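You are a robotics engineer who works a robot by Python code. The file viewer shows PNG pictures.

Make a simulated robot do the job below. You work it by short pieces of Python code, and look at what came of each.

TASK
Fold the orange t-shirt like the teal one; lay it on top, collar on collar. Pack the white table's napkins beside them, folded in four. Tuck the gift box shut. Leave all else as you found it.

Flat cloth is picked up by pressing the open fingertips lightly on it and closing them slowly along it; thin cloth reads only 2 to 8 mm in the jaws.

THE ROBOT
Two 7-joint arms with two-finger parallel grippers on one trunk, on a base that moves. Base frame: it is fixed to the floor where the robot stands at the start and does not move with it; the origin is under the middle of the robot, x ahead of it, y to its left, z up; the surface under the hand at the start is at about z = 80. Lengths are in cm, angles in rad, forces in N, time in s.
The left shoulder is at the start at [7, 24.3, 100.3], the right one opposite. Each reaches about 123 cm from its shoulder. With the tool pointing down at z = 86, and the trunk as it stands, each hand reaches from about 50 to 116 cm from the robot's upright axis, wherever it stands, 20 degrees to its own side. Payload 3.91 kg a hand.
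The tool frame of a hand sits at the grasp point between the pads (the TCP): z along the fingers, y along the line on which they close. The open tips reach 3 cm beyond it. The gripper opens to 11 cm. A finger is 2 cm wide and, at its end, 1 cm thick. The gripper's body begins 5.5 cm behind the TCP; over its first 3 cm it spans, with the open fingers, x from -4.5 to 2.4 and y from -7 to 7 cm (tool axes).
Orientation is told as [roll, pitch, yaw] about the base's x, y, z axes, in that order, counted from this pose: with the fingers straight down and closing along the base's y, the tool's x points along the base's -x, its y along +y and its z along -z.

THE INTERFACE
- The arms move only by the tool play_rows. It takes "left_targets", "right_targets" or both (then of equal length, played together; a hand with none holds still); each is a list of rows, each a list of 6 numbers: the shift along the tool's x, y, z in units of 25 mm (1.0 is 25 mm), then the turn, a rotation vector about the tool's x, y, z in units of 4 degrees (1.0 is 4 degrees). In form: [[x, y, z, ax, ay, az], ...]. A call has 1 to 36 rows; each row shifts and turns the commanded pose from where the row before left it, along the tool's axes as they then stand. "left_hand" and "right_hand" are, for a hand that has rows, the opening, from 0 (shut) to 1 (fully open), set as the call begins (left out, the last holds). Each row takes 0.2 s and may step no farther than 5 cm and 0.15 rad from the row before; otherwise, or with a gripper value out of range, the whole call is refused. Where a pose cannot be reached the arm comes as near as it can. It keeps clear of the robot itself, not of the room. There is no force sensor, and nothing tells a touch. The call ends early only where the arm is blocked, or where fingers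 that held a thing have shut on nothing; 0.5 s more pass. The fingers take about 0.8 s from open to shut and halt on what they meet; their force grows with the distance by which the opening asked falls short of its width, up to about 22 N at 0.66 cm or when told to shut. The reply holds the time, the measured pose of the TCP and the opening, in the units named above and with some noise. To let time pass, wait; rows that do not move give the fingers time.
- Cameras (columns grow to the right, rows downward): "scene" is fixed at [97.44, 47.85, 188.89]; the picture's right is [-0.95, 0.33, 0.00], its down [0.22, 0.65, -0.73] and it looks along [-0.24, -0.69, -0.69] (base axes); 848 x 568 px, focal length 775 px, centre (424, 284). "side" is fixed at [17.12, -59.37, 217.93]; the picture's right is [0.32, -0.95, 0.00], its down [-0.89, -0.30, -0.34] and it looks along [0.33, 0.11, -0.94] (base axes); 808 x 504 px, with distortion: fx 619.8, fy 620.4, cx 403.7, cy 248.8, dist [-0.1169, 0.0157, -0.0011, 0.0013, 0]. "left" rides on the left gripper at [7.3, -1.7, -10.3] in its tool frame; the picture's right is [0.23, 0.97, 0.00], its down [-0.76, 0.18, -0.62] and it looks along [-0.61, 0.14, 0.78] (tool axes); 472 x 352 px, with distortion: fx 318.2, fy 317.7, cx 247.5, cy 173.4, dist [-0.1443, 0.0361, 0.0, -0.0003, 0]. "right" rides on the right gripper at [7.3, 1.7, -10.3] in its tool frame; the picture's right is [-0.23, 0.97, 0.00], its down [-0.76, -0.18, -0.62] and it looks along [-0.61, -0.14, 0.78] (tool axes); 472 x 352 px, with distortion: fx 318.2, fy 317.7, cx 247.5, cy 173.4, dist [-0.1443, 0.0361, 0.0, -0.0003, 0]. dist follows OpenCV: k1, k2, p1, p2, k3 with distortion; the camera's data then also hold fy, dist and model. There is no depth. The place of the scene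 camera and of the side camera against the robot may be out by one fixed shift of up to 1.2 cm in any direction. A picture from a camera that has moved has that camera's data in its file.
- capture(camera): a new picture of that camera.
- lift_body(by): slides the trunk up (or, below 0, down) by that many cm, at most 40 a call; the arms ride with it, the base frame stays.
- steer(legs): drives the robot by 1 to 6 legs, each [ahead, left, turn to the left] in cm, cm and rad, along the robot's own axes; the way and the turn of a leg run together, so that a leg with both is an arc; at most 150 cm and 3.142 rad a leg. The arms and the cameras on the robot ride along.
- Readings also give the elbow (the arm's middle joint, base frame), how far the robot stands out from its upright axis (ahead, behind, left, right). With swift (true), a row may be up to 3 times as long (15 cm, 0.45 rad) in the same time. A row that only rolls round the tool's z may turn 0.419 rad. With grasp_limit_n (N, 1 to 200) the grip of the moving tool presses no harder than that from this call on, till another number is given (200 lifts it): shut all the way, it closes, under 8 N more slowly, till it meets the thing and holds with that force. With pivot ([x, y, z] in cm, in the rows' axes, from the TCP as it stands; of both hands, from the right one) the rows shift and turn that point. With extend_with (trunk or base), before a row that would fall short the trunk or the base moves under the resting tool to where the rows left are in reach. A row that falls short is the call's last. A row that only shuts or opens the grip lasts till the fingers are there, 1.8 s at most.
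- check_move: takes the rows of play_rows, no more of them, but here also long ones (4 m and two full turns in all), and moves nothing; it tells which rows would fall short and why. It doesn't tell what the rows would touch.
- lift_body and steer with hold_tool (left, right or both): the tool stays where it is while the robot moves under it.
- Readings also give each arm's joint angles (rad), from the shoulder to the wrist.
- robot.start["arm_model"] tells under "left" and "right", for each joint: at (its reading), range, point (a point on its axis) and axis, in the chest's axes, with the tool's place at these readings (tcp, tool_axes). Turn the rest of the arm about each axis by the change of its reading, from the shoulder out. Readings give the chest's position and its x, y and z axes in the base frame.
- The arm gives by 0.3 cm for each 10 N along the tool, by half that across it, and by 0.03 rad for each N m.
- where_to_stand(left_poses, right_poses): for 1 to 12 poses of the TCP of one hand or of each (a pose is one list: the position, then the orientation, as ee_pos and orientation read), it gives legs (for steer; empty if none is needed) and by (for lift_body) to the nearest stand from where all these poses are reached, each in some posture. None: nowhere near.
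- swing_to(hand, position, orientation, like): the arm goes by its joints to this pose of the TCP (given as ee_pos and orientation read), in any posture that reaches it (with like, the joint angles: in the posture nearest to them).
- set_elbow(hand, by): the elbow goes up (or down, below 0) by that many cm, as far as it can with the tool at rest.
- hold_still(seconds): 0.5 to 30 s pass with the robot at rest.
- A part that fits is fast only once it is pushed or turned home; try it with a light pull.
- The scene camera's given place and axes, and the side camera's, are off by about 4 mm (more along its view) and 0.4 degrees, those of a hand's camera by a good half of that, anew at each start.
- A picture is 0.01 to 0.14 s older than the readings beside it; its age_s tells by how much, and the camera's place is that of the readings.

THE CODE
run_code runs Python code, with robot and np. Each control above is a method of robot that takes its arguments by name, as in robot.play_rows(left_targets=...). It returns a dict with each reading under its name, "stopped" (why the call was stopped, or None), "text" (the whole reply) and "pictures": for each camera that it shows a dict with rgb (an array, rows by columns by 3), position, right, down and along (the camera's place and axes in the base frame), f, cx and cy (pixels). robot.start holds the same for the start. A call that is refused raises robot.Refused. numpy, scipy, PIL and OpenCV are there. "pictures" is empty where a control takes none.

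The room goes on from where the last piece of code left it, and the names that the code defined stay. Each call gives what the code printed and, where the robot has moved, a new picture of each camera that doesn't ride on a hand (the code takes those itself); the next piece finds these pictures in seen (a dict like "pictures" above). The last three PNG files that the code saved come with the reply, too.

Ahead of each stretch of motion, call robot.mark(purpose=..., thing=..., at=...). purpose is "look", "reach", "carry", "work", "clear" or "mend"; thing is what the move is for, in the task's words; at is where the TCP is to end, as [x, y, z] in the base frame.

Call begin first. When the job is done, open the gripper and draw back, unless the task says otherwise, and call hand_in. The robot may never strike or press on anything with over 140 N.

Request:
begin()

```text
The code runs in /workdir/runs/start0.
t: 0.0
left_ee_pos: [73.42, 2.43, 101.9]
left_orientation: [0.002, 0.0, 0.0]
left_finger_gap: 10.99
left_joint angles: [1.838, 0.531, -1.51, 1.759, 1.829, -1.714, 1.255]
left_elbow: [53.7, 48.5, 113.3]
right_ee_pos: [62.16, -55.71, 99.43]
right_orientation: [0.0, 0.002, 0.0]
right_finger_gap: 10.99
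right_joint angles: [2.426, 1.384, -2.154, 1.934, 1.792, -1.758, 0.527]
right_elbow: [17.2, -76.8, 108.8]
trunk travel left (down, up): [-44.8, 49.2]
robot x, y, heading: [-0.01, 0.01, 0.004]
stands out: [79.0, 27.0, 56.0, 86.0]
chest position: [0.84, -0.32, 100.22]
chest axes: [[1.0, 0.0002, -0.0084], [-0.0001, 1.0, 0.0032], [0.0084, -0.0032, 1.0]]
at 0 s; pictures: scene, side
```

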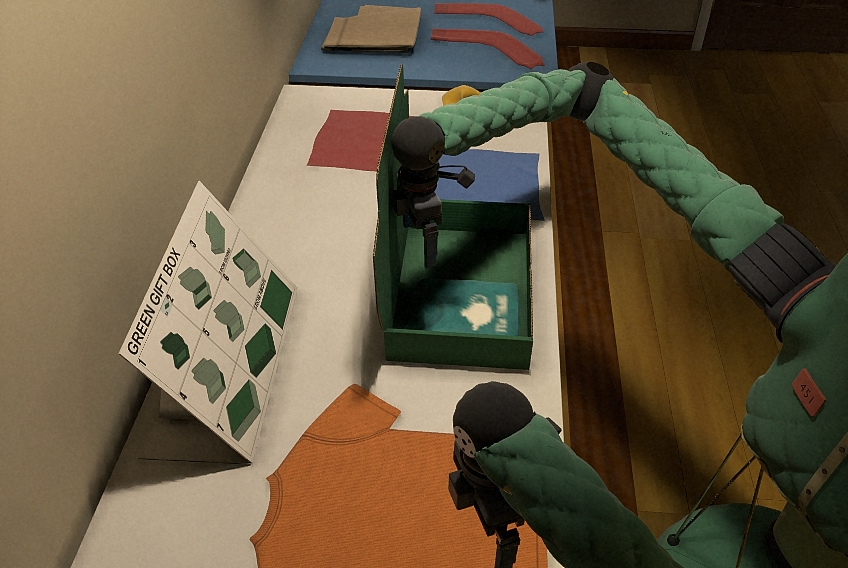

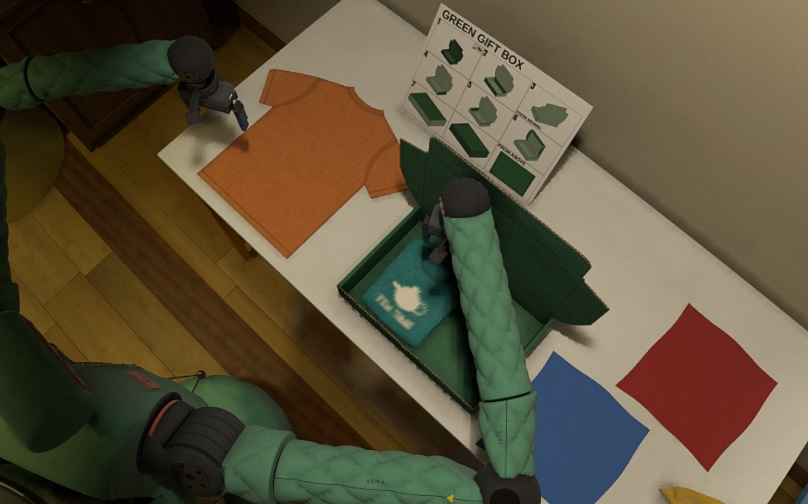

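```python
import numpy as np, cv2, os, json
from PIL import Image
print(os.getcwd())
S=robot.start
print(S.keys())
for k,v in S['pictures'].items():
    print(k,{a:(b if a!='rgb' else b.shape) for a,b in v.items()})
print(json.dumps(S['arm_model'],default=lambda o:np.array(o).tolist())[:5000])
def save(img,name,scale=1,box=None):
    if box is not None: img=img[box[1]:box[3],box[0]:box[2]]
    img=cv2.resize(img,None,fx=scale,fy=scale,interpolation=cv2.INTER_CUBIC)
    Image.fromarray(img).save(name)
r=robot.capture(camera='left'); print(r.keys()); L=r['pictures']['left']
r=robot.capture(camera='right'); R=r['pictures']['right']
print({a:(b if a!='rgb' else b.shape) for a,b in L.items()})
save(np.hstack([L['rgb'],R['rgb']]),'hands.png',2)
save(S['pictures']['scene']['rgb'],'card.png',4,(100,160,320,480))
save(S['pictures']['side']['rgb'],'card2.png',5,(390,0,610,210))
```

```text
/workdir/runs/start0
dict_keys(['stopped', 'text', 't', 'left_ee_pos', 'left_orientation', 'left_finger_gap', 'left_joint angles', 'left_elbow', 'right_ee_pos', 'right_orientation', 'right_finger_gap', 'right_joint angles', 'right_elbow', 'trunk travel left (down, up)', 'robot x, y, heading', 'stands out', 'chest position', 'chest axes', 'pictures', 'arm_model'])
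scene {'position': array([ 97.44,  47.85, 188.89]), 'right': array([-0.9452,  0.3266,  0.    ]), 'down': array([ 0.2244,  0.6495, -0.7265]), 'along': array([-0.2373, -0.6867, -0.6872]), 'f': 774.9, 'cx': 424.0, 'cy': 284.0, 'age_s': 0.048, 'rgb': (568, 848, 3)}
right {'position': array([ 54.85, -54.13, 109.75]), 'right': array([2.284e-01, 9.735e-01, 6.000e-04]), 'down': array([ 0.761 , -0.1789,  0.6236]), 'along': array([ 0.6073, -0.142 , -0.7818]), 'f': 318.2, 'cx': 247.5, 'cy': 173.4, 'fy': 317.7, 'dist': array([-0.1443,  0.0361,  0.    , -0.0003,  0.    ]), 'model': 'radial', 'age_s': 0.038, 'rgb': (352, 472, 3)}
left {'position': array([ 66.15,   0.7 , 112.17]), 'right': array([-0.2263,  0.9741,  0.0018]), 'down': array([0.7611, 0.1756, 0.6244]), 'along': array([ 0.6079,  0.1427, -0.7811]), 'f': 318.2, 'cx': 247.5, 'cy': 173.4, 'fy': 317.7, 'dist': array([-0.1443,  0.0361,  0.    , -0.0003,  0.    ]), 'model': 'radial', 'age_s': 0.049, 'rgb': (352, 472, 3)}
side {'position': array([ 17.12, -59.37, 217.93]), 'right': array([ 0.3214, -0.9469,  0.    ]), 'down': array([-0.8888, -0.3017, -0.3449]), 'along': array([ 0.3266,  0.1109, -0.9386]), 'f': 619.8, 'cx': 403.7, 'cy': 248.8, 'fy': 620.4, 'dist': array([-0.1169,  0.0157, -0.0011,  0.0013,  0.    ]), 'model': 'radial', 'age_s': 0.043, 'rgb': (504, 808, 3)}
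{"left": {"at": [1.83801, 0.53128, -1.50988, 1.75964, 1.82963, -1.71374, 1.25402], "range": [[-1.15192, 2.96706], [-0.40143, 2.56563], [-2.56563, 2.56563], [0.03491, 2.51327], [-2.86234, 2.86234], [-2.00713, 2.00713], [-3.00197, 3.00197]], "point": [[6.16, 15.91, 0.08], [6.16, 24.57, 0.05], [19.62, 32.8, 3.83], [52.77, 48.82, 13.39], [61.01, 35.06, 16.8], [71.4, 3.15, 21.95], [71.48, 3.13, 16.45]], "axis": [[0.0, -1.0, 0.0032], [-0.2721, 0.0031, 0.9623], [-0.8296, -0.5074, -0.233], [0.3013, -0.0555, -0.9519], [-0.306, 0.9399, -0.1517], [-0.9501, -0.3116, -0.0137], [-0.0159, 0.0045, 0.9999]], "slides": [false, false, false, false, false, false, false], "tcp": [71.7, 3.07, 2.95], "tool_axes": [[-0.9999, -0.0001, -0.0159], [-0.0001, 1.0, -0.0045], [0.0159, -0.0045, -0.9999]]}, "right": {"at": [2.42548, 1.38352, -2.15374, 1.93382, 1.79315, -1.75807, 0.52657], "range": [[-1.15192, 2.96706], [-0.40143, 2.56563], [-2.56563, 2.56563], [0.03491, 2.51327], [-2.86234, 2.86234], [-2.00713, 2.00713], [-3.00197, 3.00197]], "point": [[6.16, -15.27, 0.17], [6.16, -23.93, 0.2], [8.12, -39.86, 2.55], [16.23, -76.46, 9.01], [31.43, -71.76, 12.99], [60.17, -54.96, 19.66], [60.25, -55.0, 14.16]], "axis": [[0.0, -1.0, 0.0032], [0.7599, -0.0021, -0.6501], [0.121, -0.9821, 0.1446], [-0.2828, 0.1055, 0.9534], [0.8466, 0.4947, 0.1963], [0.5022, -0.8646, 0.0133], [0.0156, -0.0063, -0.9999]], "slides": [false, false, false, false, false, false, false], "tcp": [60.46, -55.09, 0.66], "tool_axes": [[-0.9999, 0.0002, -0.0156], [0.0003, 1.0, -0.0063], [0.0156, -0.0063, -0.9999]]}}
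dict_keys(['stopped', 'text', 'taken', 'pictures'])
{'position': array([ 66.15,   0.7 , 112.17]), 'right': array([-0.2263,  0.9741,  0.0018]), 'down': array([0.7611, 0.1756, 0.6244]), 'along': array([ 0.6079,  0.1427, -0.7811]), 'f': 318.2, 'cx': 247.5, 'cy': 173.4, 'fy': 317.7, 'dist': array([-0.1443,  0.0361,  0.    , -0.0003,  0.    ]), 'model': 'radial', 'age_s': 0.049, 'rgb': (352, 472, 3)}
at 0 s; pictures: hands.png, card.png, card2.png
```

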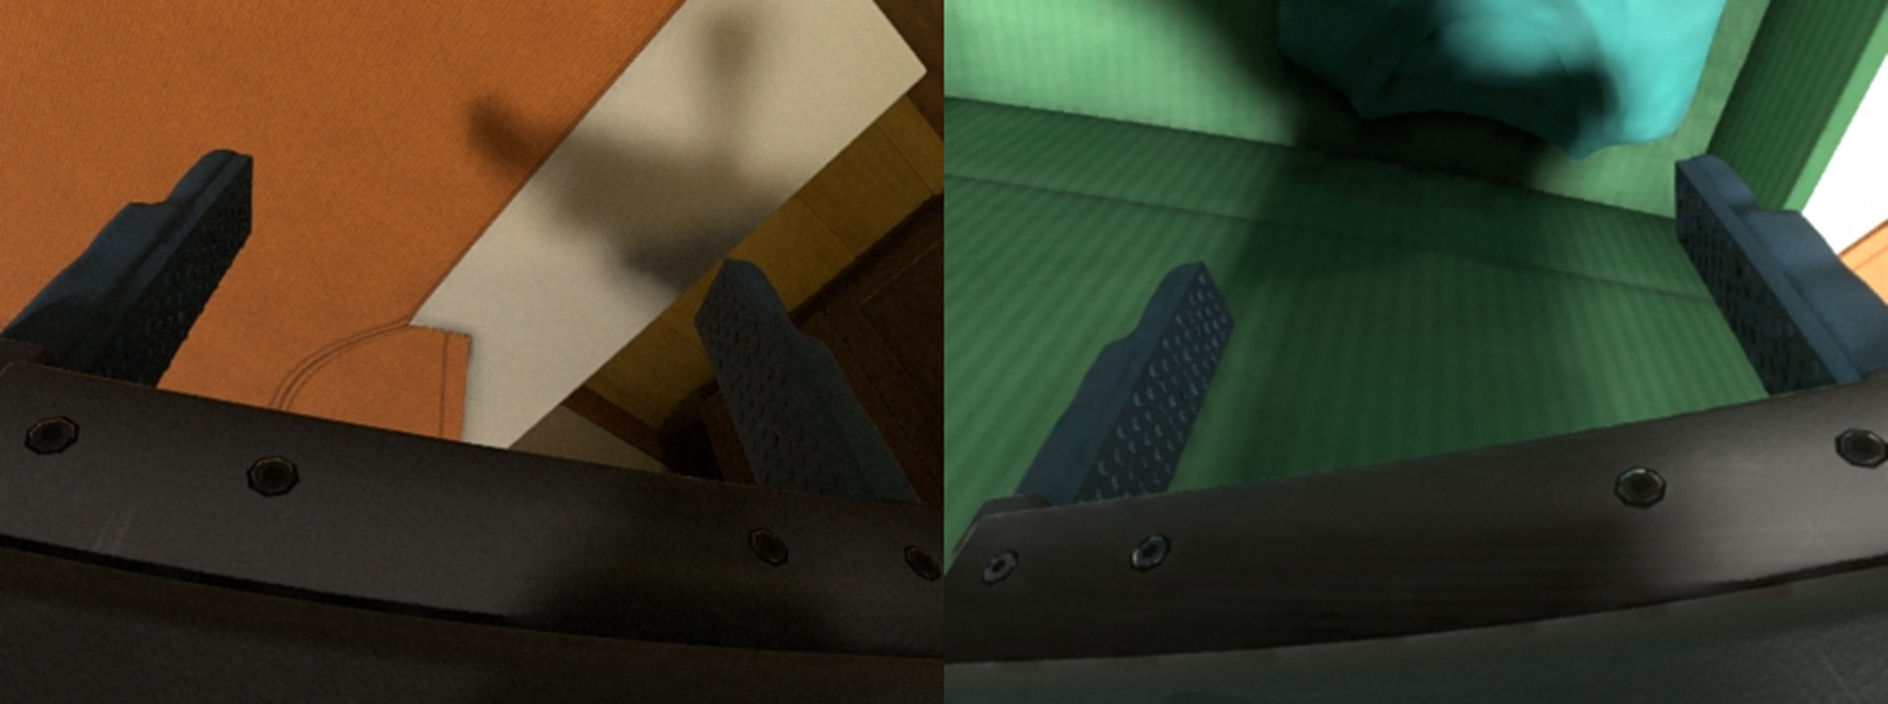

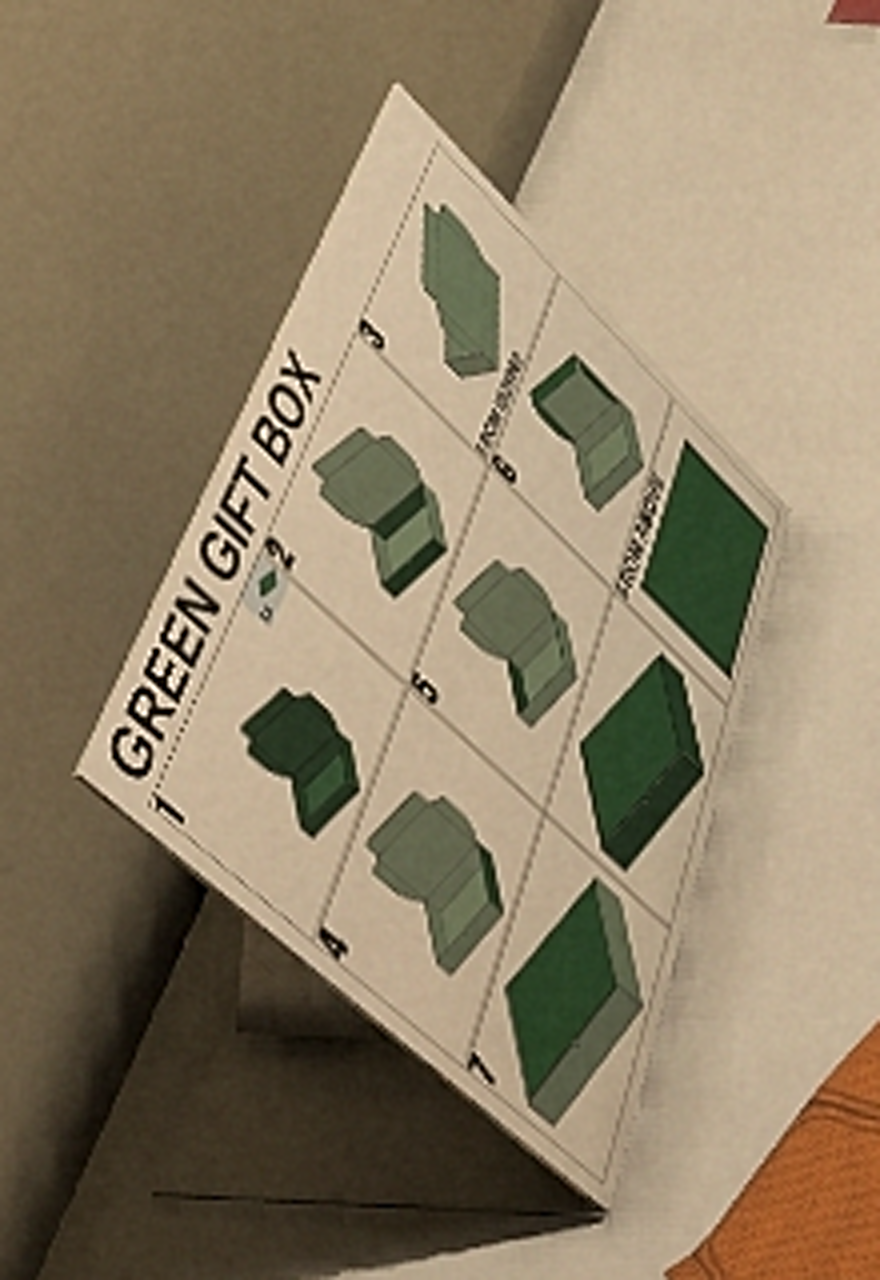

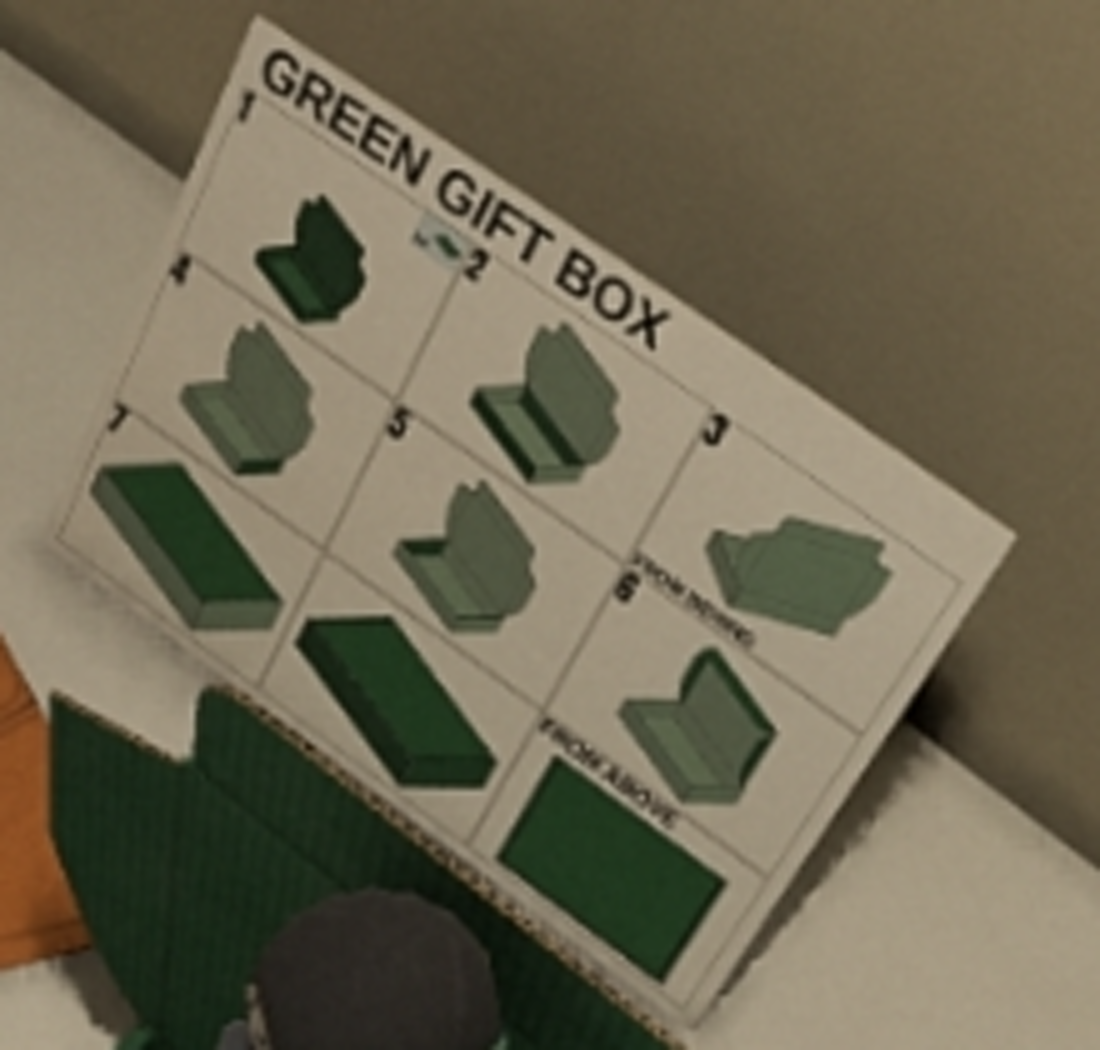

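```python
def cam_axes(c):
    return np.array([c['right'],c['down'],c['along']],float)
def proj(c,P):
    P=np.asarray(P,float); q=(P-np.array(c['position']))@cam_axes(c).T
    x=q[...,0]/q[...,2]; y=q[...,1]/q[...,2]
    if 'dist' in c and c['dist'] is not None:
        k1,k2,p1,p2,k3=c['dist']; r2=x*x+y*y
        rad=1+k1*r2+k2*r2*r2+k3*r2**3
        bad=(r2>2.2)
        x,y=x*rad+2*p1*x*y+p2*(r2+2*x*x), y*rad+p1*(r2+2*y*y)+2*p2*x*y
        x=np.where(bad,1e3,x)
    u=c['cx']+c['f']*x; v=c['cy']+c.get('fy',c['f'])*y
    u=np.where(q[...,2]<=0,-1e4,u)
    return np.stack([u,v],-1)
def ray(c,uv):
    uv=np.asarray(uv,float)
    xd=(uv[...,0]-c['cx'])/c['f']; yd=(uv[...,1]-c['cy'])/c.get('fy',c['f'])
    x,y=xd.copy(),yd.copy()
    if 'dist' in c and c['dist'] is not None:
        k1,k2,p1,p2,k3=c['dist']
        for i in range(30):
            r2=x*x+y*y; rad=1+k1*r2+k2*r2*r2+k3*r2**3
            x,y=(xd-(2*p1*x*y+p2*(r2+2*x*x)))/rad,(yd-(p1*(r2+2*y*y)+2*p2*x*y))/rad
    d=np.stack([x,y,np.ones_like(x)],-1)@cam_axes(c)
    return d/np.linalg.norm(d,axis=-1,keepdims=True)
def unproj(c,uv,z=80):
    d=ray(c,uv); p=np.array(c['position'])
    t=(z-p[2])/d[...,2]
    return p+d*t[...,None]
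def tri(obs):
    A=np.zeros((3,3)); b=np.zeros(3)
    for c,uv in obs:
        d=ray(c,uv); M=np.eye(3)-np.outer(d,d); A+=M; b+=M@np.array(c['position'])
    P=np.linalg.solve(A,b)
    res=[np.linalg.norm(np.cross(P-np.array(c['position']),ray(c,uv))) for c,uv in obs]
    return P,np.round(res,2)
sc0=S['pictures']['scene']; sd0=S['pictures']['side']
np.set_printoptions(precision=2,suppress=True,linewidth=160)
def ortho(c,x0,x1,y0,y1,z=80,s=8,grid=10):
    # image up = +x, image left = +y
    xs=x1-(np.arange(int((x1-x0)*s))+.5)/s; ys=y1-(np.arange(int((y1-y0)*s))+.5)/s
    X,Y=np.meshgrid(xs,ys,indexing='ij')
    uv=proj(c,np.stack([X,Y,np.full_like(X,z)],-1)).astype(np.float32)
    im=cv2.remap(c['rgb'],uv[...,0],uv[...,1],cv2.INTER_CUBIC).copy()
    if grid:
        for x in np.arange(np.ceil(x0/grid)*grid,x1,grid):
            r=int((x1-x)*s); cv2.line(im,(0,r),(12,r),(255,255,0),1); cv2.putText(im,'%d'%x,(14,r+4),0,.4,(255,255,0),1)
            for y in np.arange(np.ceil(y0/grid)*grid,y1,grid):
                cv2.drawMarker(im,(int((y1-y)*s),r),(255,255,0),0,5,1)
        for y in np.arange(np.ceil(y0/grid)*grid,y1,grid):
            cc=int((y1-y)*s); cv2.putText(im,'%d'%y,(cc-10,12),0,.4,(255,255,0),1)
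    return im
save(ortho(sc0,0,130,-170,30,s=7),'o1.png'); save(ortho(sd0,0,130,-170,30,s=7),'o2.png')
# table corner etc
print(tri([(sc0,(355,384)),(sd0,(404,190))]))
print(tri([(sc0,(401,411)),(sd0,(371,197))]))
print(tri([(sc0,(331,110)),(sd0,(777,383))]))
print(tri([(sc0,(308,165)),(sd0,(689,304))]))
print(tri([(sc0,(250,539)),(sd0,(353,87))]))
```

```text
(array([ 79.79, -38.72,  81.26]), array([0.7, 0.7]))
(array([ 74.6 , -31.23,  81.1 ]), array([0.29, 0.29]))
(array([  61.3 , -134.87,   79.38]), array([0.45, 0.45]))
(array([  73.1 , -110.76,   79.97]), array([0.48, 0.48]))
(array([103.24, -15.94,  80.9 ]), array([0.14, 0.14]))
at 0 s; pictures: o1.png, o2.png
```

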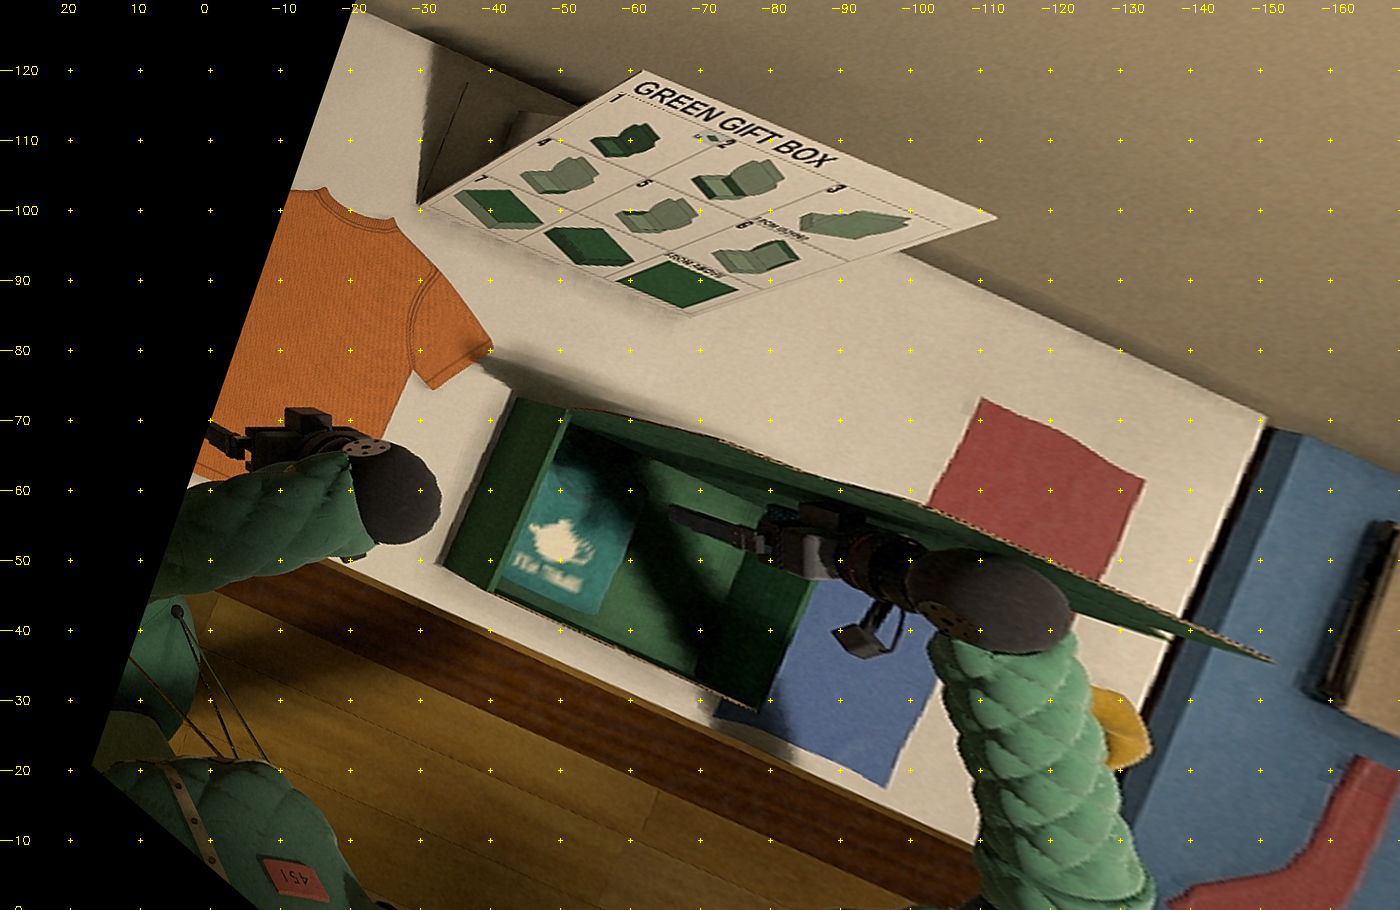

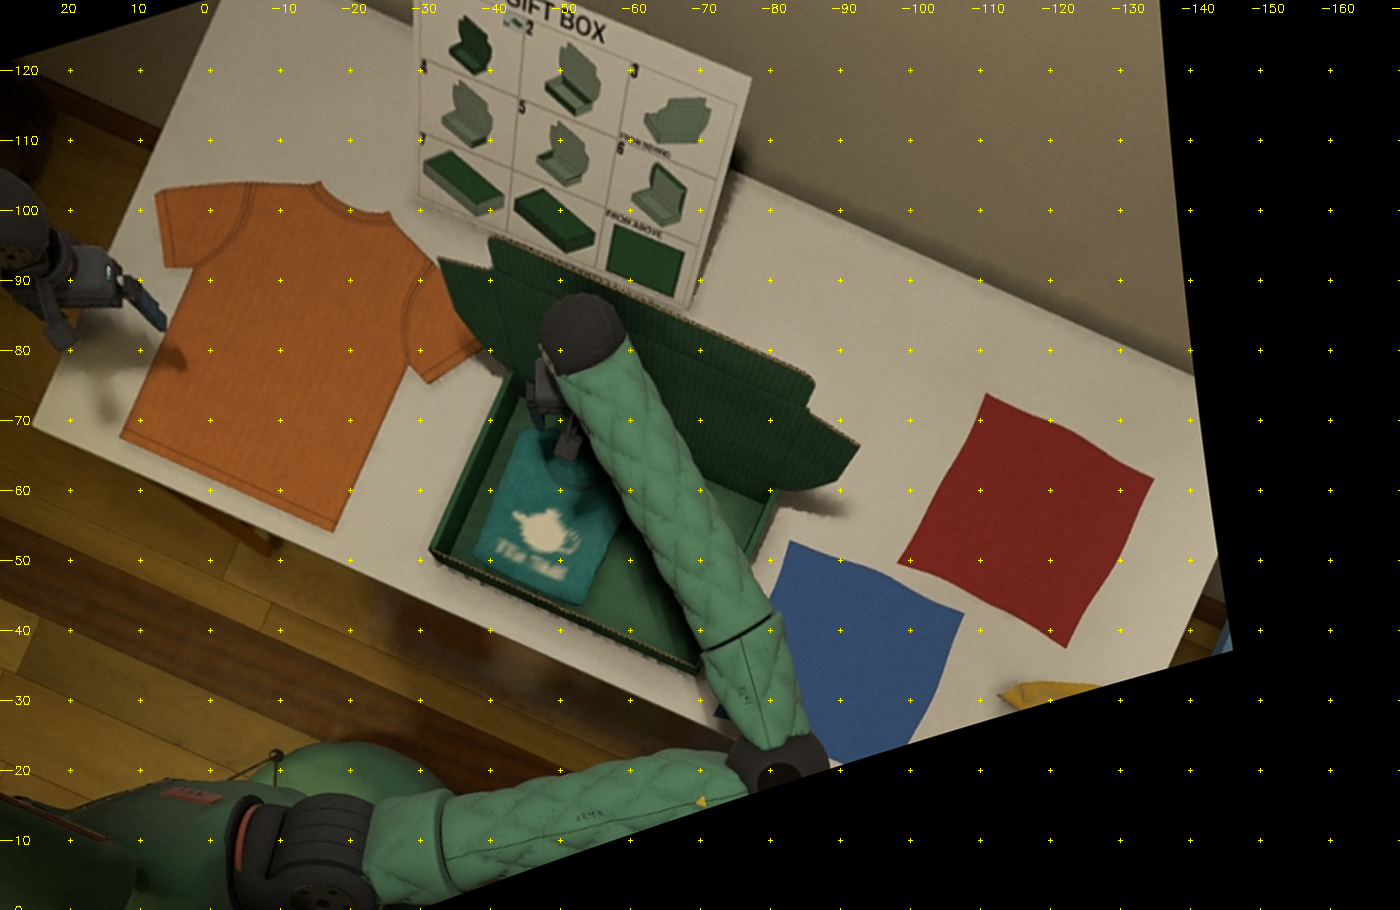

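```python
def avgcap(cam,n=6):
    ims=[]
    for i in range(n):
        c=robot.capture(camera=cam)['pictures'][cam]; ims.append(c['rgb'].astype(np.float32))
    c=dict(c); c['rgb']=np.clip(np.mean(ims,0)+.5,0,255).astype(np.uint8); return c
def zoom(c,box,s,name=None,gamma=1.0,step=10):
    x0,y0,x1,y1=box
    im=c['rgb'][y0:y1,x0:x1]
    im=cv2.resize(im,None,fx=s,fy=s,interpolation=cv2.INTER_CUBIC)
    im=(255*(im/255.)**gamma).astype(np.uint8).copy()
    for x in range((x0//step+1)*step,x1,step):
        X=int((x-x0+.5)*s); cv2.line(im,(X,0),(X,6),(255,255,0),1)
        if x%(2*step)==0: cv2.putText(im,str(x),(X-12,18),0,.4,(255,255,0),1)
    for y in range((y0//step+1)*step,y1,step):
        Y=int((y-y0+.5)*s); cv2.line(im,(0,Y),(6,Y),(255,255,0),1)
        if y%(2*step)==0: cv2.putText(im,str(y),(8,Y+4),0,.4,(255,255,0),1)
    if name: Image.fromarray(im).save(name)
    return im
sc0=avgcap('scene'); sd0=avgcap('side')
zoom(sc0,(340,50,580,390),4,'a.png',.6); zoom(sd0,(320,120,630,430),4,'b.png',.6)
R=avgcap('right'); zoom(R,(0,0,472,260),3,'c.png',.7);
```

```text
at 0 s; pictures: a.png, b.png, c.png
```

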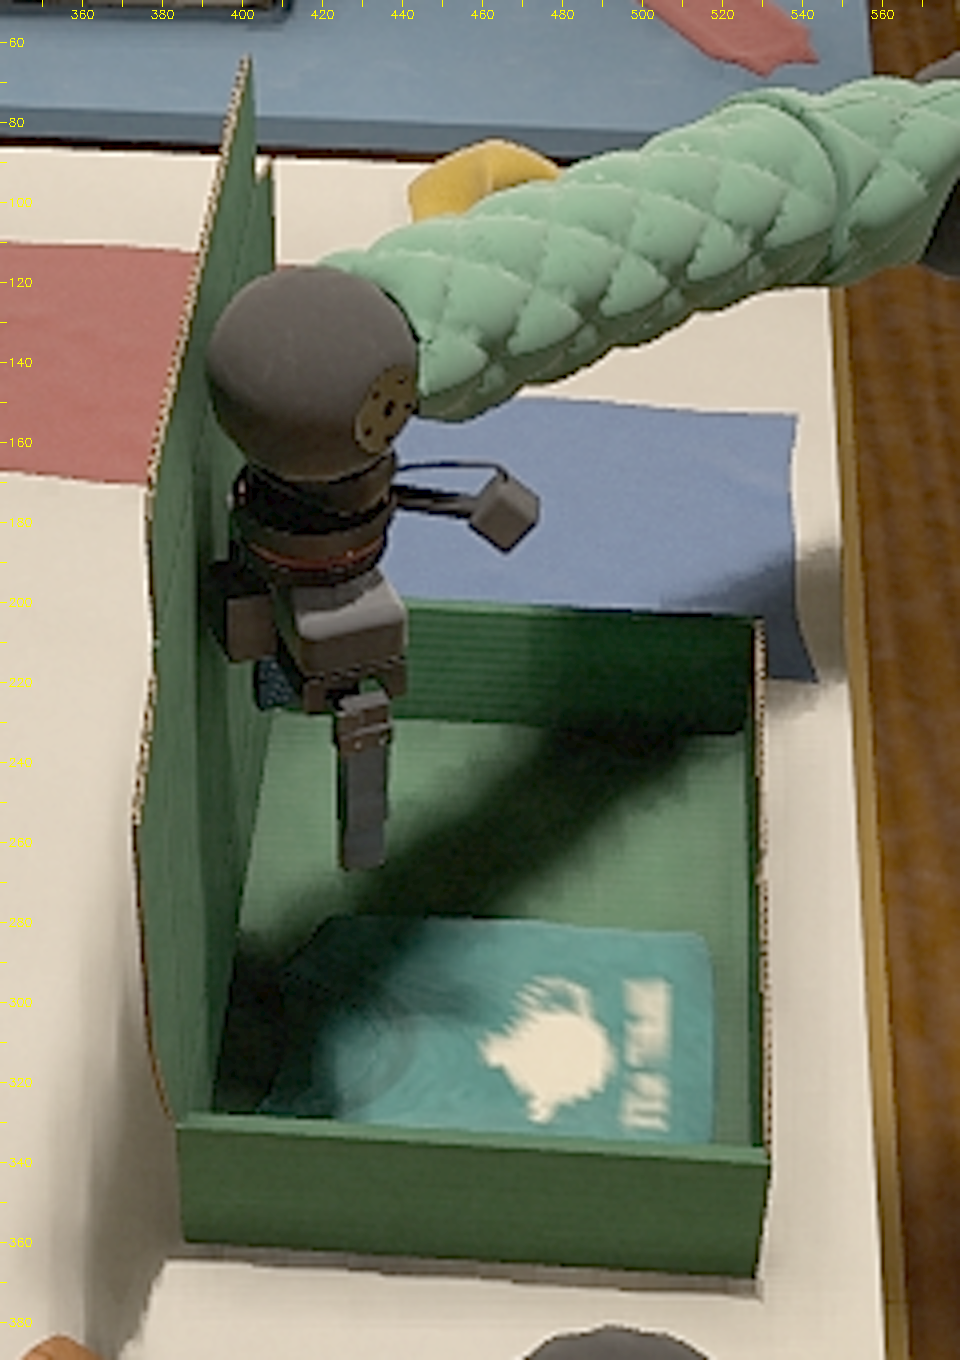

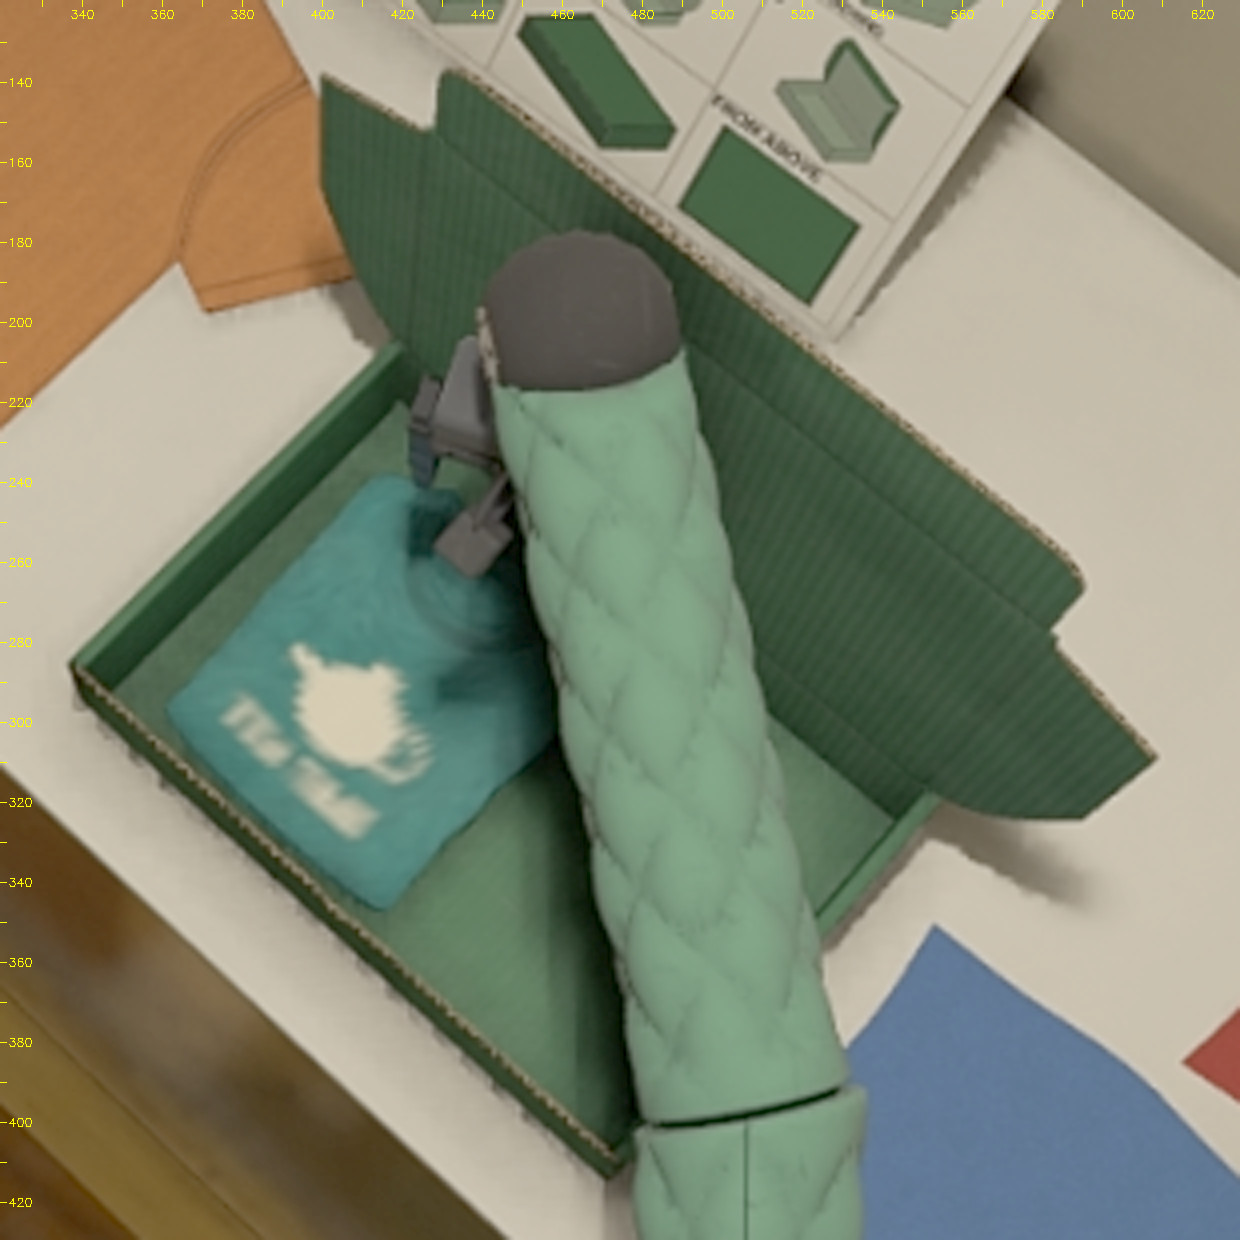

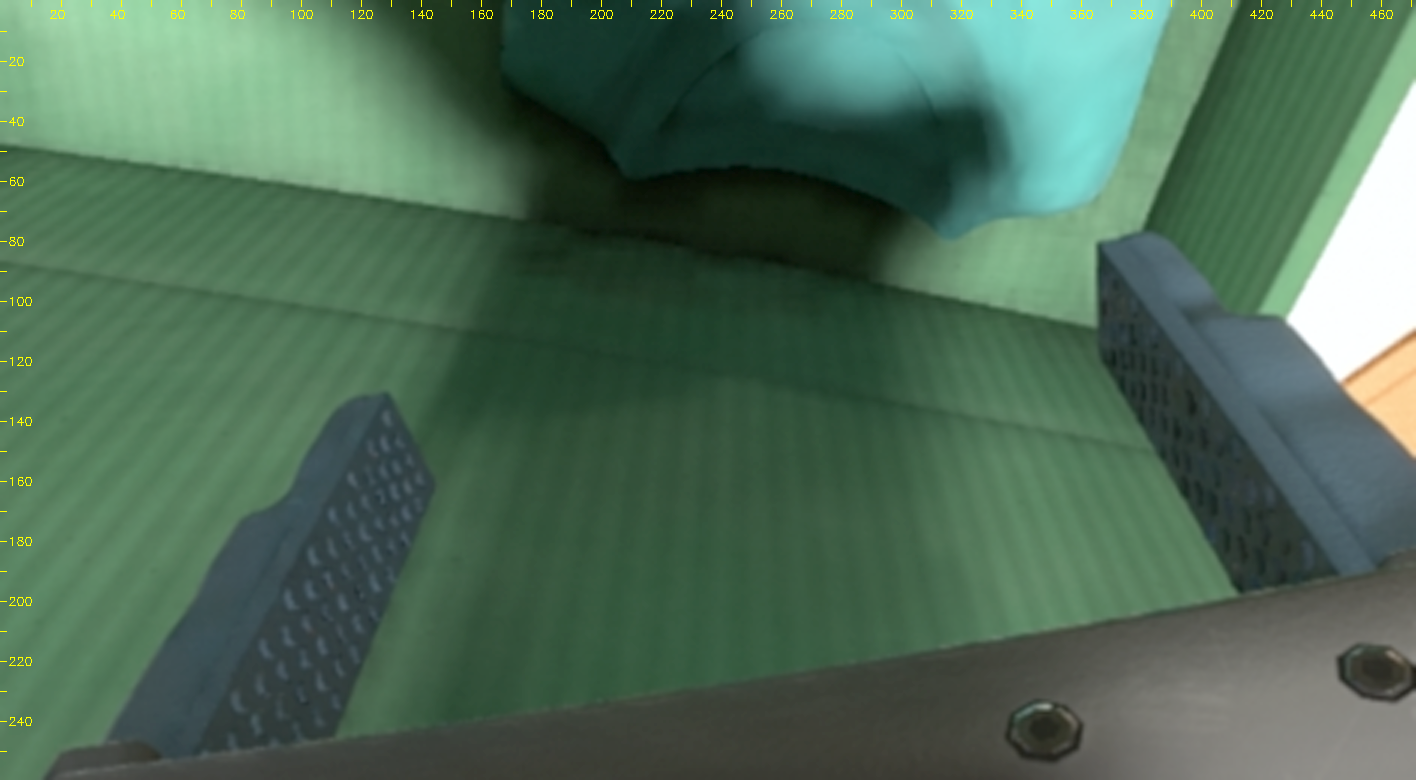

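```python
def z2p(X,Y,box,s): return (X/s+box[0]-.5, Y/s+box[1]-.5)
A=lambda X,Y: z2p(X,Y,(340,50),4); B=lambda X,Y: z2p(X,Y,(320,120),4); C=lambda X,Y: z2p(X,Y,(0,0),3)
# table front edge
e1=unproj(sd0,np.array([[158,154.],[440,425]])); print(e1)
e2=unproj(sc0,np.array([A(828,288),A(886,1350)])); print(e2)
for e in (e1,e2):
    d=e[0]-e[1]; print(np.degrees(np.arctan(-d[0]/d[1])))
TH=np.radians(-24.0)
U=np.array([np.cos(TH),np.sin(TH),0]); V=np.array([-np.sin(TH),np.cos(TH),0]); Z=np.array([0,0,1.])
RT=np.stack([U,V,Z],1)
def T(P): return np.asarray(P)@RT
def W(p): return np.asarray(p,float)@RT.T
pts={'FL top':(A(769,1164),B(69,664)),'BL top':(A(178,1128),B(394,342)),'FR top':(A(762,618),B(618,1163)),
 'Lwing tip':(A(136,815),B(323,76)),'Rwing tip':(A(271,158),B(1157,757)),'flap R':(A(247,56),B(1082,580)),'flap L':(A(150,490),B(452,70)),
 'teal FR':(A(708,938),B(384,908))}
for k,(a,b) in pts.items():
    P,r=tri([(sc0,a),(sd0,b)]); print(k,T(P),r)
print('BL bottom',T(unproj(sc0,A(184,1241))),'FL bottom',T(unproj(sc0,A(756,1277))))
print('inner floor',T(unproj(sc0,np.array([A(272,712),A(742,733)]),80.3)))
print('inner floor side',T(unproj(sd0,np.array([B(400,402),B(897,820)]),80.3)))
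print('inner floor hand',T(unproj(R,np.array([C(0,145),C(1097,327),C(1240,0),C(1148,225)]),80.3)))
print('teal hand',T(unproj(R,np.array([C(503,75),C(630,178),C(750,166),C(950,238),C(1095,202),C(1168,0)]),81.5)))
print('teal side',T(unproj(sd0,np.array([B(168,710),B(375,478),B(384,908),B(555,742)]),81.5)))
print(T(e1),T(e2))
def orthoT(c,u0,u1,v0,v1,z=80,s=8,grid=5,gamma=1.0):
    us=u1-(np.arange(int((u1-u0)*s))+.5)/s; vs=v1-(np.arange(int((v1-v0)*s))+.5)/s
    X,Y=np.meshgrid(us,vs,indexing='ij')
    uv=proj(c,W(np.stack([X,Y,np.full_like(X,z)],-1))).astype(np.float32)
    im=cv2.remap(c['rgb'],uv[...,0],uv[...,1],cv2.INTER_CUBIC)
    im=(255*(im/255.)**gamma).astype(np.uint8).copy()
    if grid:
        for x in np.arange(np.ceil(u0/grid)*grid,u1,grid):
            r=int((u1-x)*s); cv2.putText(im,'%d'%x,(2,r+4),0,.4,(255,255,0),1)
            for y in np.arange(np.ceil(v0/grid)*grid,v1,grid):
                cv2.drawMarker(im,(int((v1-y)*s),r),(255,255,0),0,5,1)
        for y in np.arange(np.ceil(v0/grid)*grid,v1,grid):
            cc=int((v1-y)*s); cv2.putText(im,'%d'%y,(cc-10,12),0,.4,(255,255,0),1)
    return im
save(orthoT(sd0,48,122,-62,56,z=80.4,s=13,gamma=.7),'a.png'); save(orthoT(sc0,48,122,-62,56,z=80.4,s=13,gamma=.7),'b.png')
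```

```text
[[ 69.33  25.14  80.  ]
 [ 29.14 -63.58  80.  ]]
[[   9.13 -109.17   80.  ]
 [  45.4   -27.54   80.  ]]
-24.37194400899999
-23.956383176655837
FL top [58.6  -9.96 88.2 ] [0.02 0.02]
BL top [ 84.83 -10.02  88.07] [0.07 0.07]
FR top [ 58.54 -49.44  88.11] [0.13 0.13]
Lwing tip [ 84.94  -4.51 111.34] [0.1 0.1]
Rwing tip [ 85.11 -55.45 110.71] [0.22 0.22]
flap R [ 85.21 -47.78 120.18] [0.12 0.12]
flap L [ 85.05 -12.34 120.81] [0.12 0.12]
teal FR [ 61.04 -30.88  82.05] [0.27 0.27]
BL bottom [ 84.81 -10.38  80.  ] FL bottom [ 58.43 -10.48  80.  ]
inner floor [[ 84.63 -48.82  80.3 ]
 [ 58.78 -49.23  80.3 ]]
inner floor side [[ 84.92 -10.72  80.3 ]
 [ 85.09 -48.86  80.3 ]]
inner floor hand [[ 84.29 -49.46  80.3 ]
 [ 84.4  -12.3   80.3 ]
 [ 73.38 -12.17  80.3 ]
 [ 80.53 -12.08  80.3 ]]
teal hand [[ 79.57 -32.67  81.5 ]
 [ 81.97 -28.71  81.5 ]
 [ 80.96 -25.26  81.5 ]
 [ 81.96 -18.73  81.5 ]
 [ 79.87 -14.66  81.5 ]
 [ 73.85 -14.82  81.5 ]]
teal side [[ 61.45 -14.11  81.5 ]
 [ 79.94 -13.22  81.5 ]
 [ 61.4  -30.86  81.5 ]
 [ 75.03 -31.58  81.5 ]]
[[ 53.11  51.17  80.  ]
 [ 52.48 -46.23  80.  ]] [[ 52.74 -96.02  80.  ]
 [ 52.67  -6.69  80.  ]]
at 0 s; pictures: a.png, b.png
```

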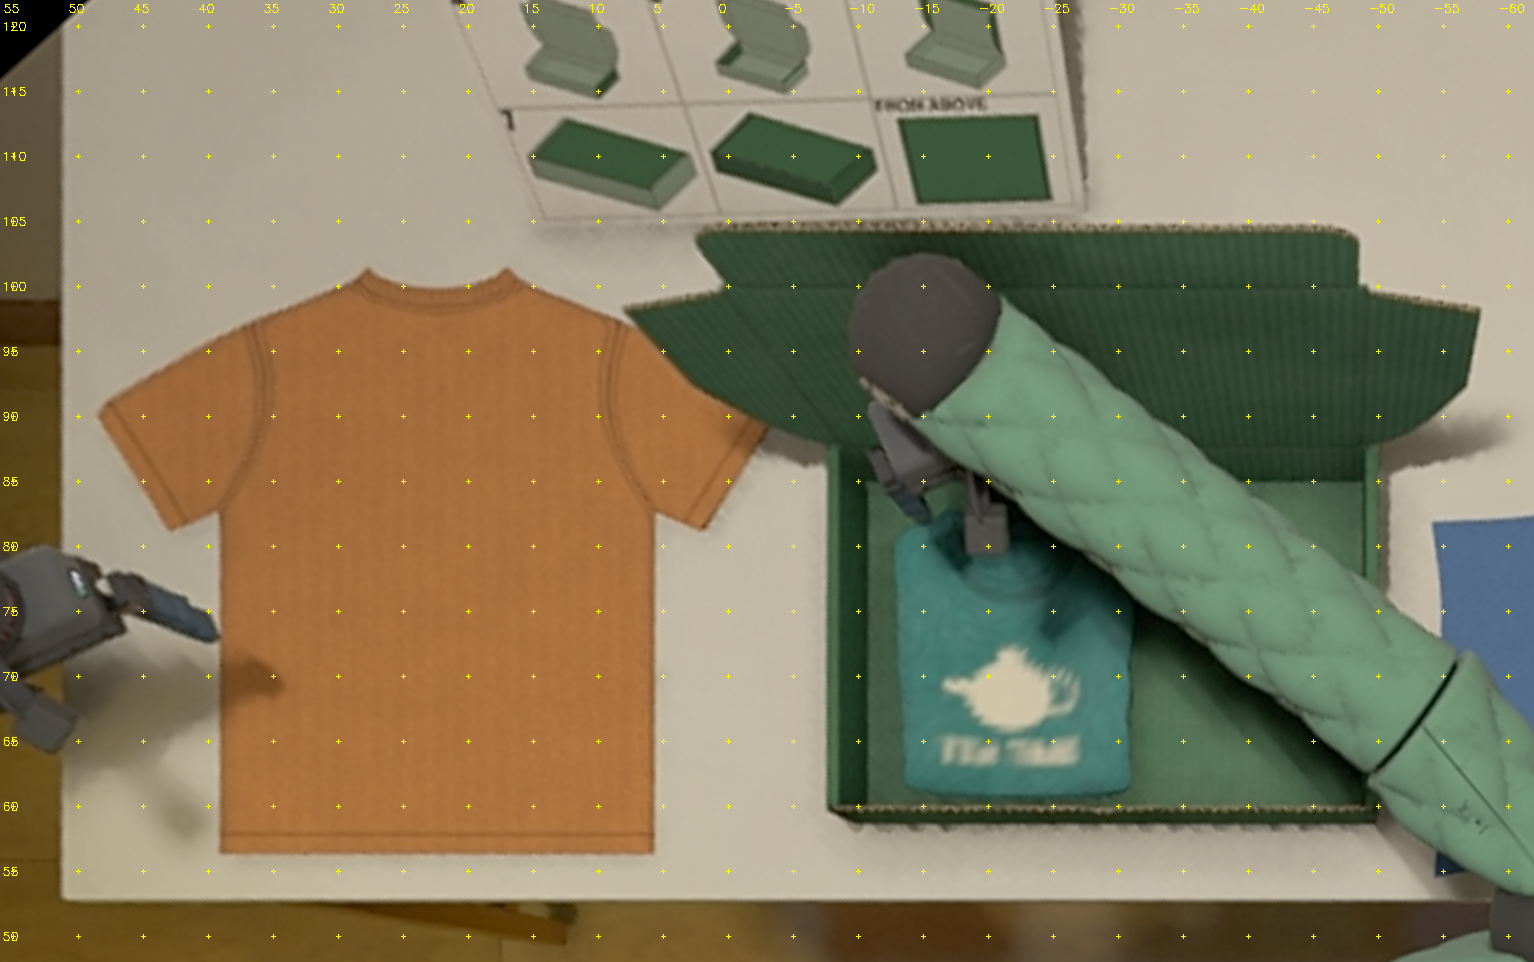

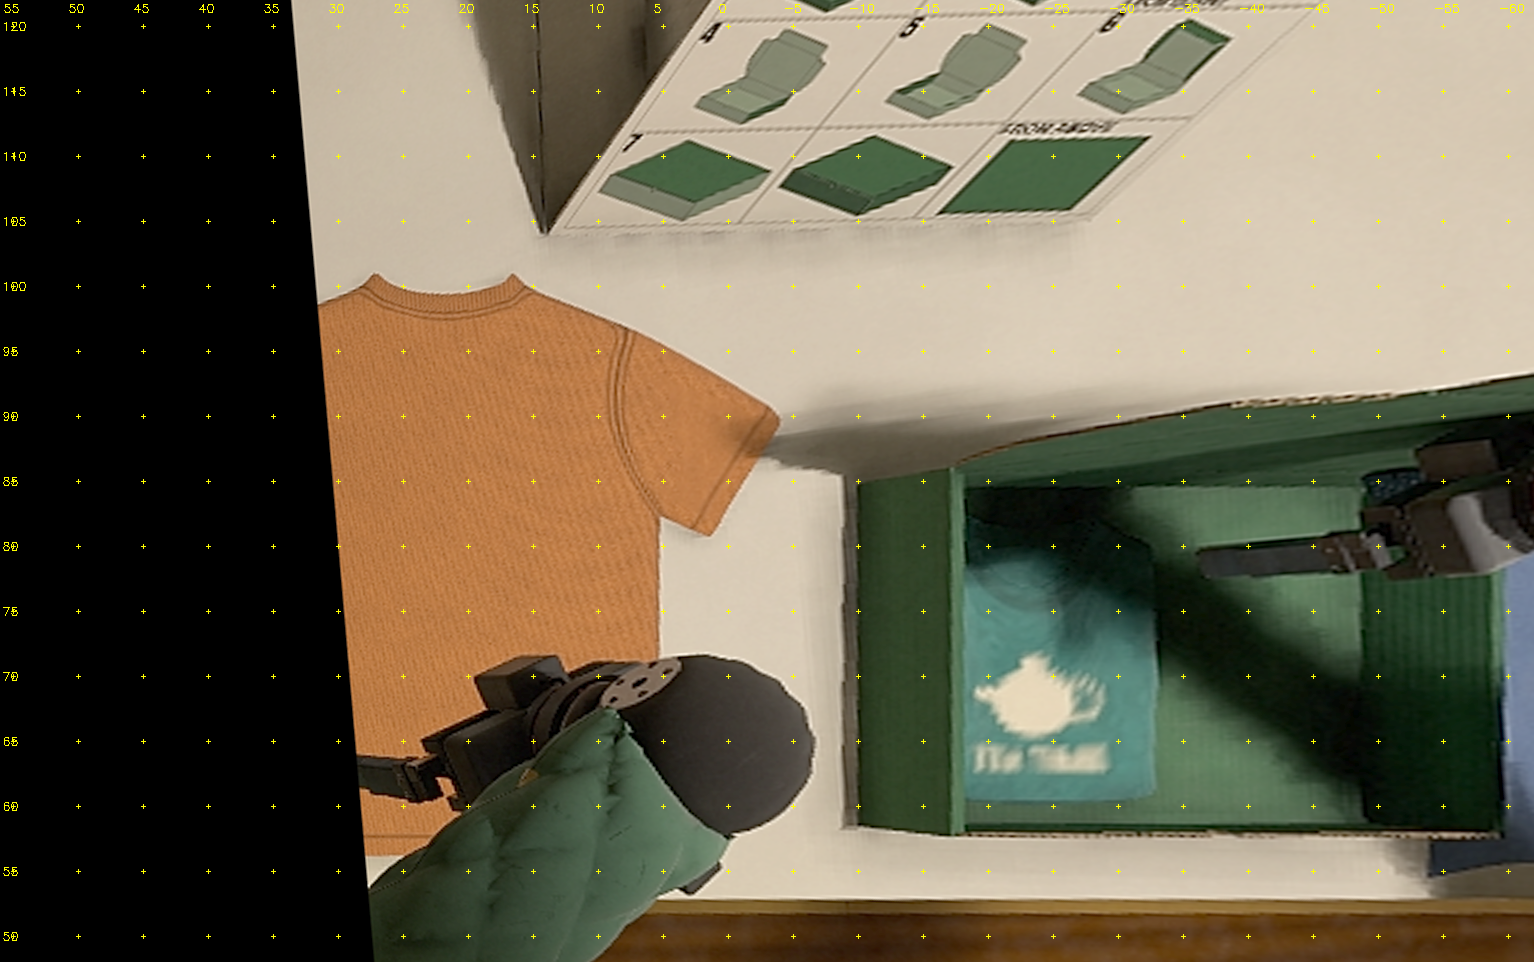

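```python
save(np.vstack([orthoT(sd0,48,125,-135,-40,z=80.2,s=8,gamma=.7),orthoT(sc0,48,125,-135,-40,z=80.2,s=8,gamma=.7)]),'a.png')
L=avgcap('left')
save(np.hstack([orthoT(L,50,100,20,56,z=80.3,s=16,gamma=.7),orthoT(sd0,50,100,20,56,z=80.3,s=16,gamma=.7)]),'b.png')
zoom(L,(0,0,472,260),3,'c.png',.7)
print(robot.check_move(left_targets=[[0,0,2,0,0,0]]))
print(T(S['left_ee_pos']),T(S['right_ee_pos']),T(S['left_elbow']),T(S['right_elbow']))
```

```text
{'stopped': None, 'text': 'every row is in reach', 'every row is in reach': '', 'pictures': {}}
[ 66.08  32.08 101.9 ] [ 79.45 -25.61  99.43] [ 29.33  66.15 113.3 ] [ 46.95 -63.16 108.8 ]
at 0 s; pictures: scene, side, a.png, b.png, c.png
```

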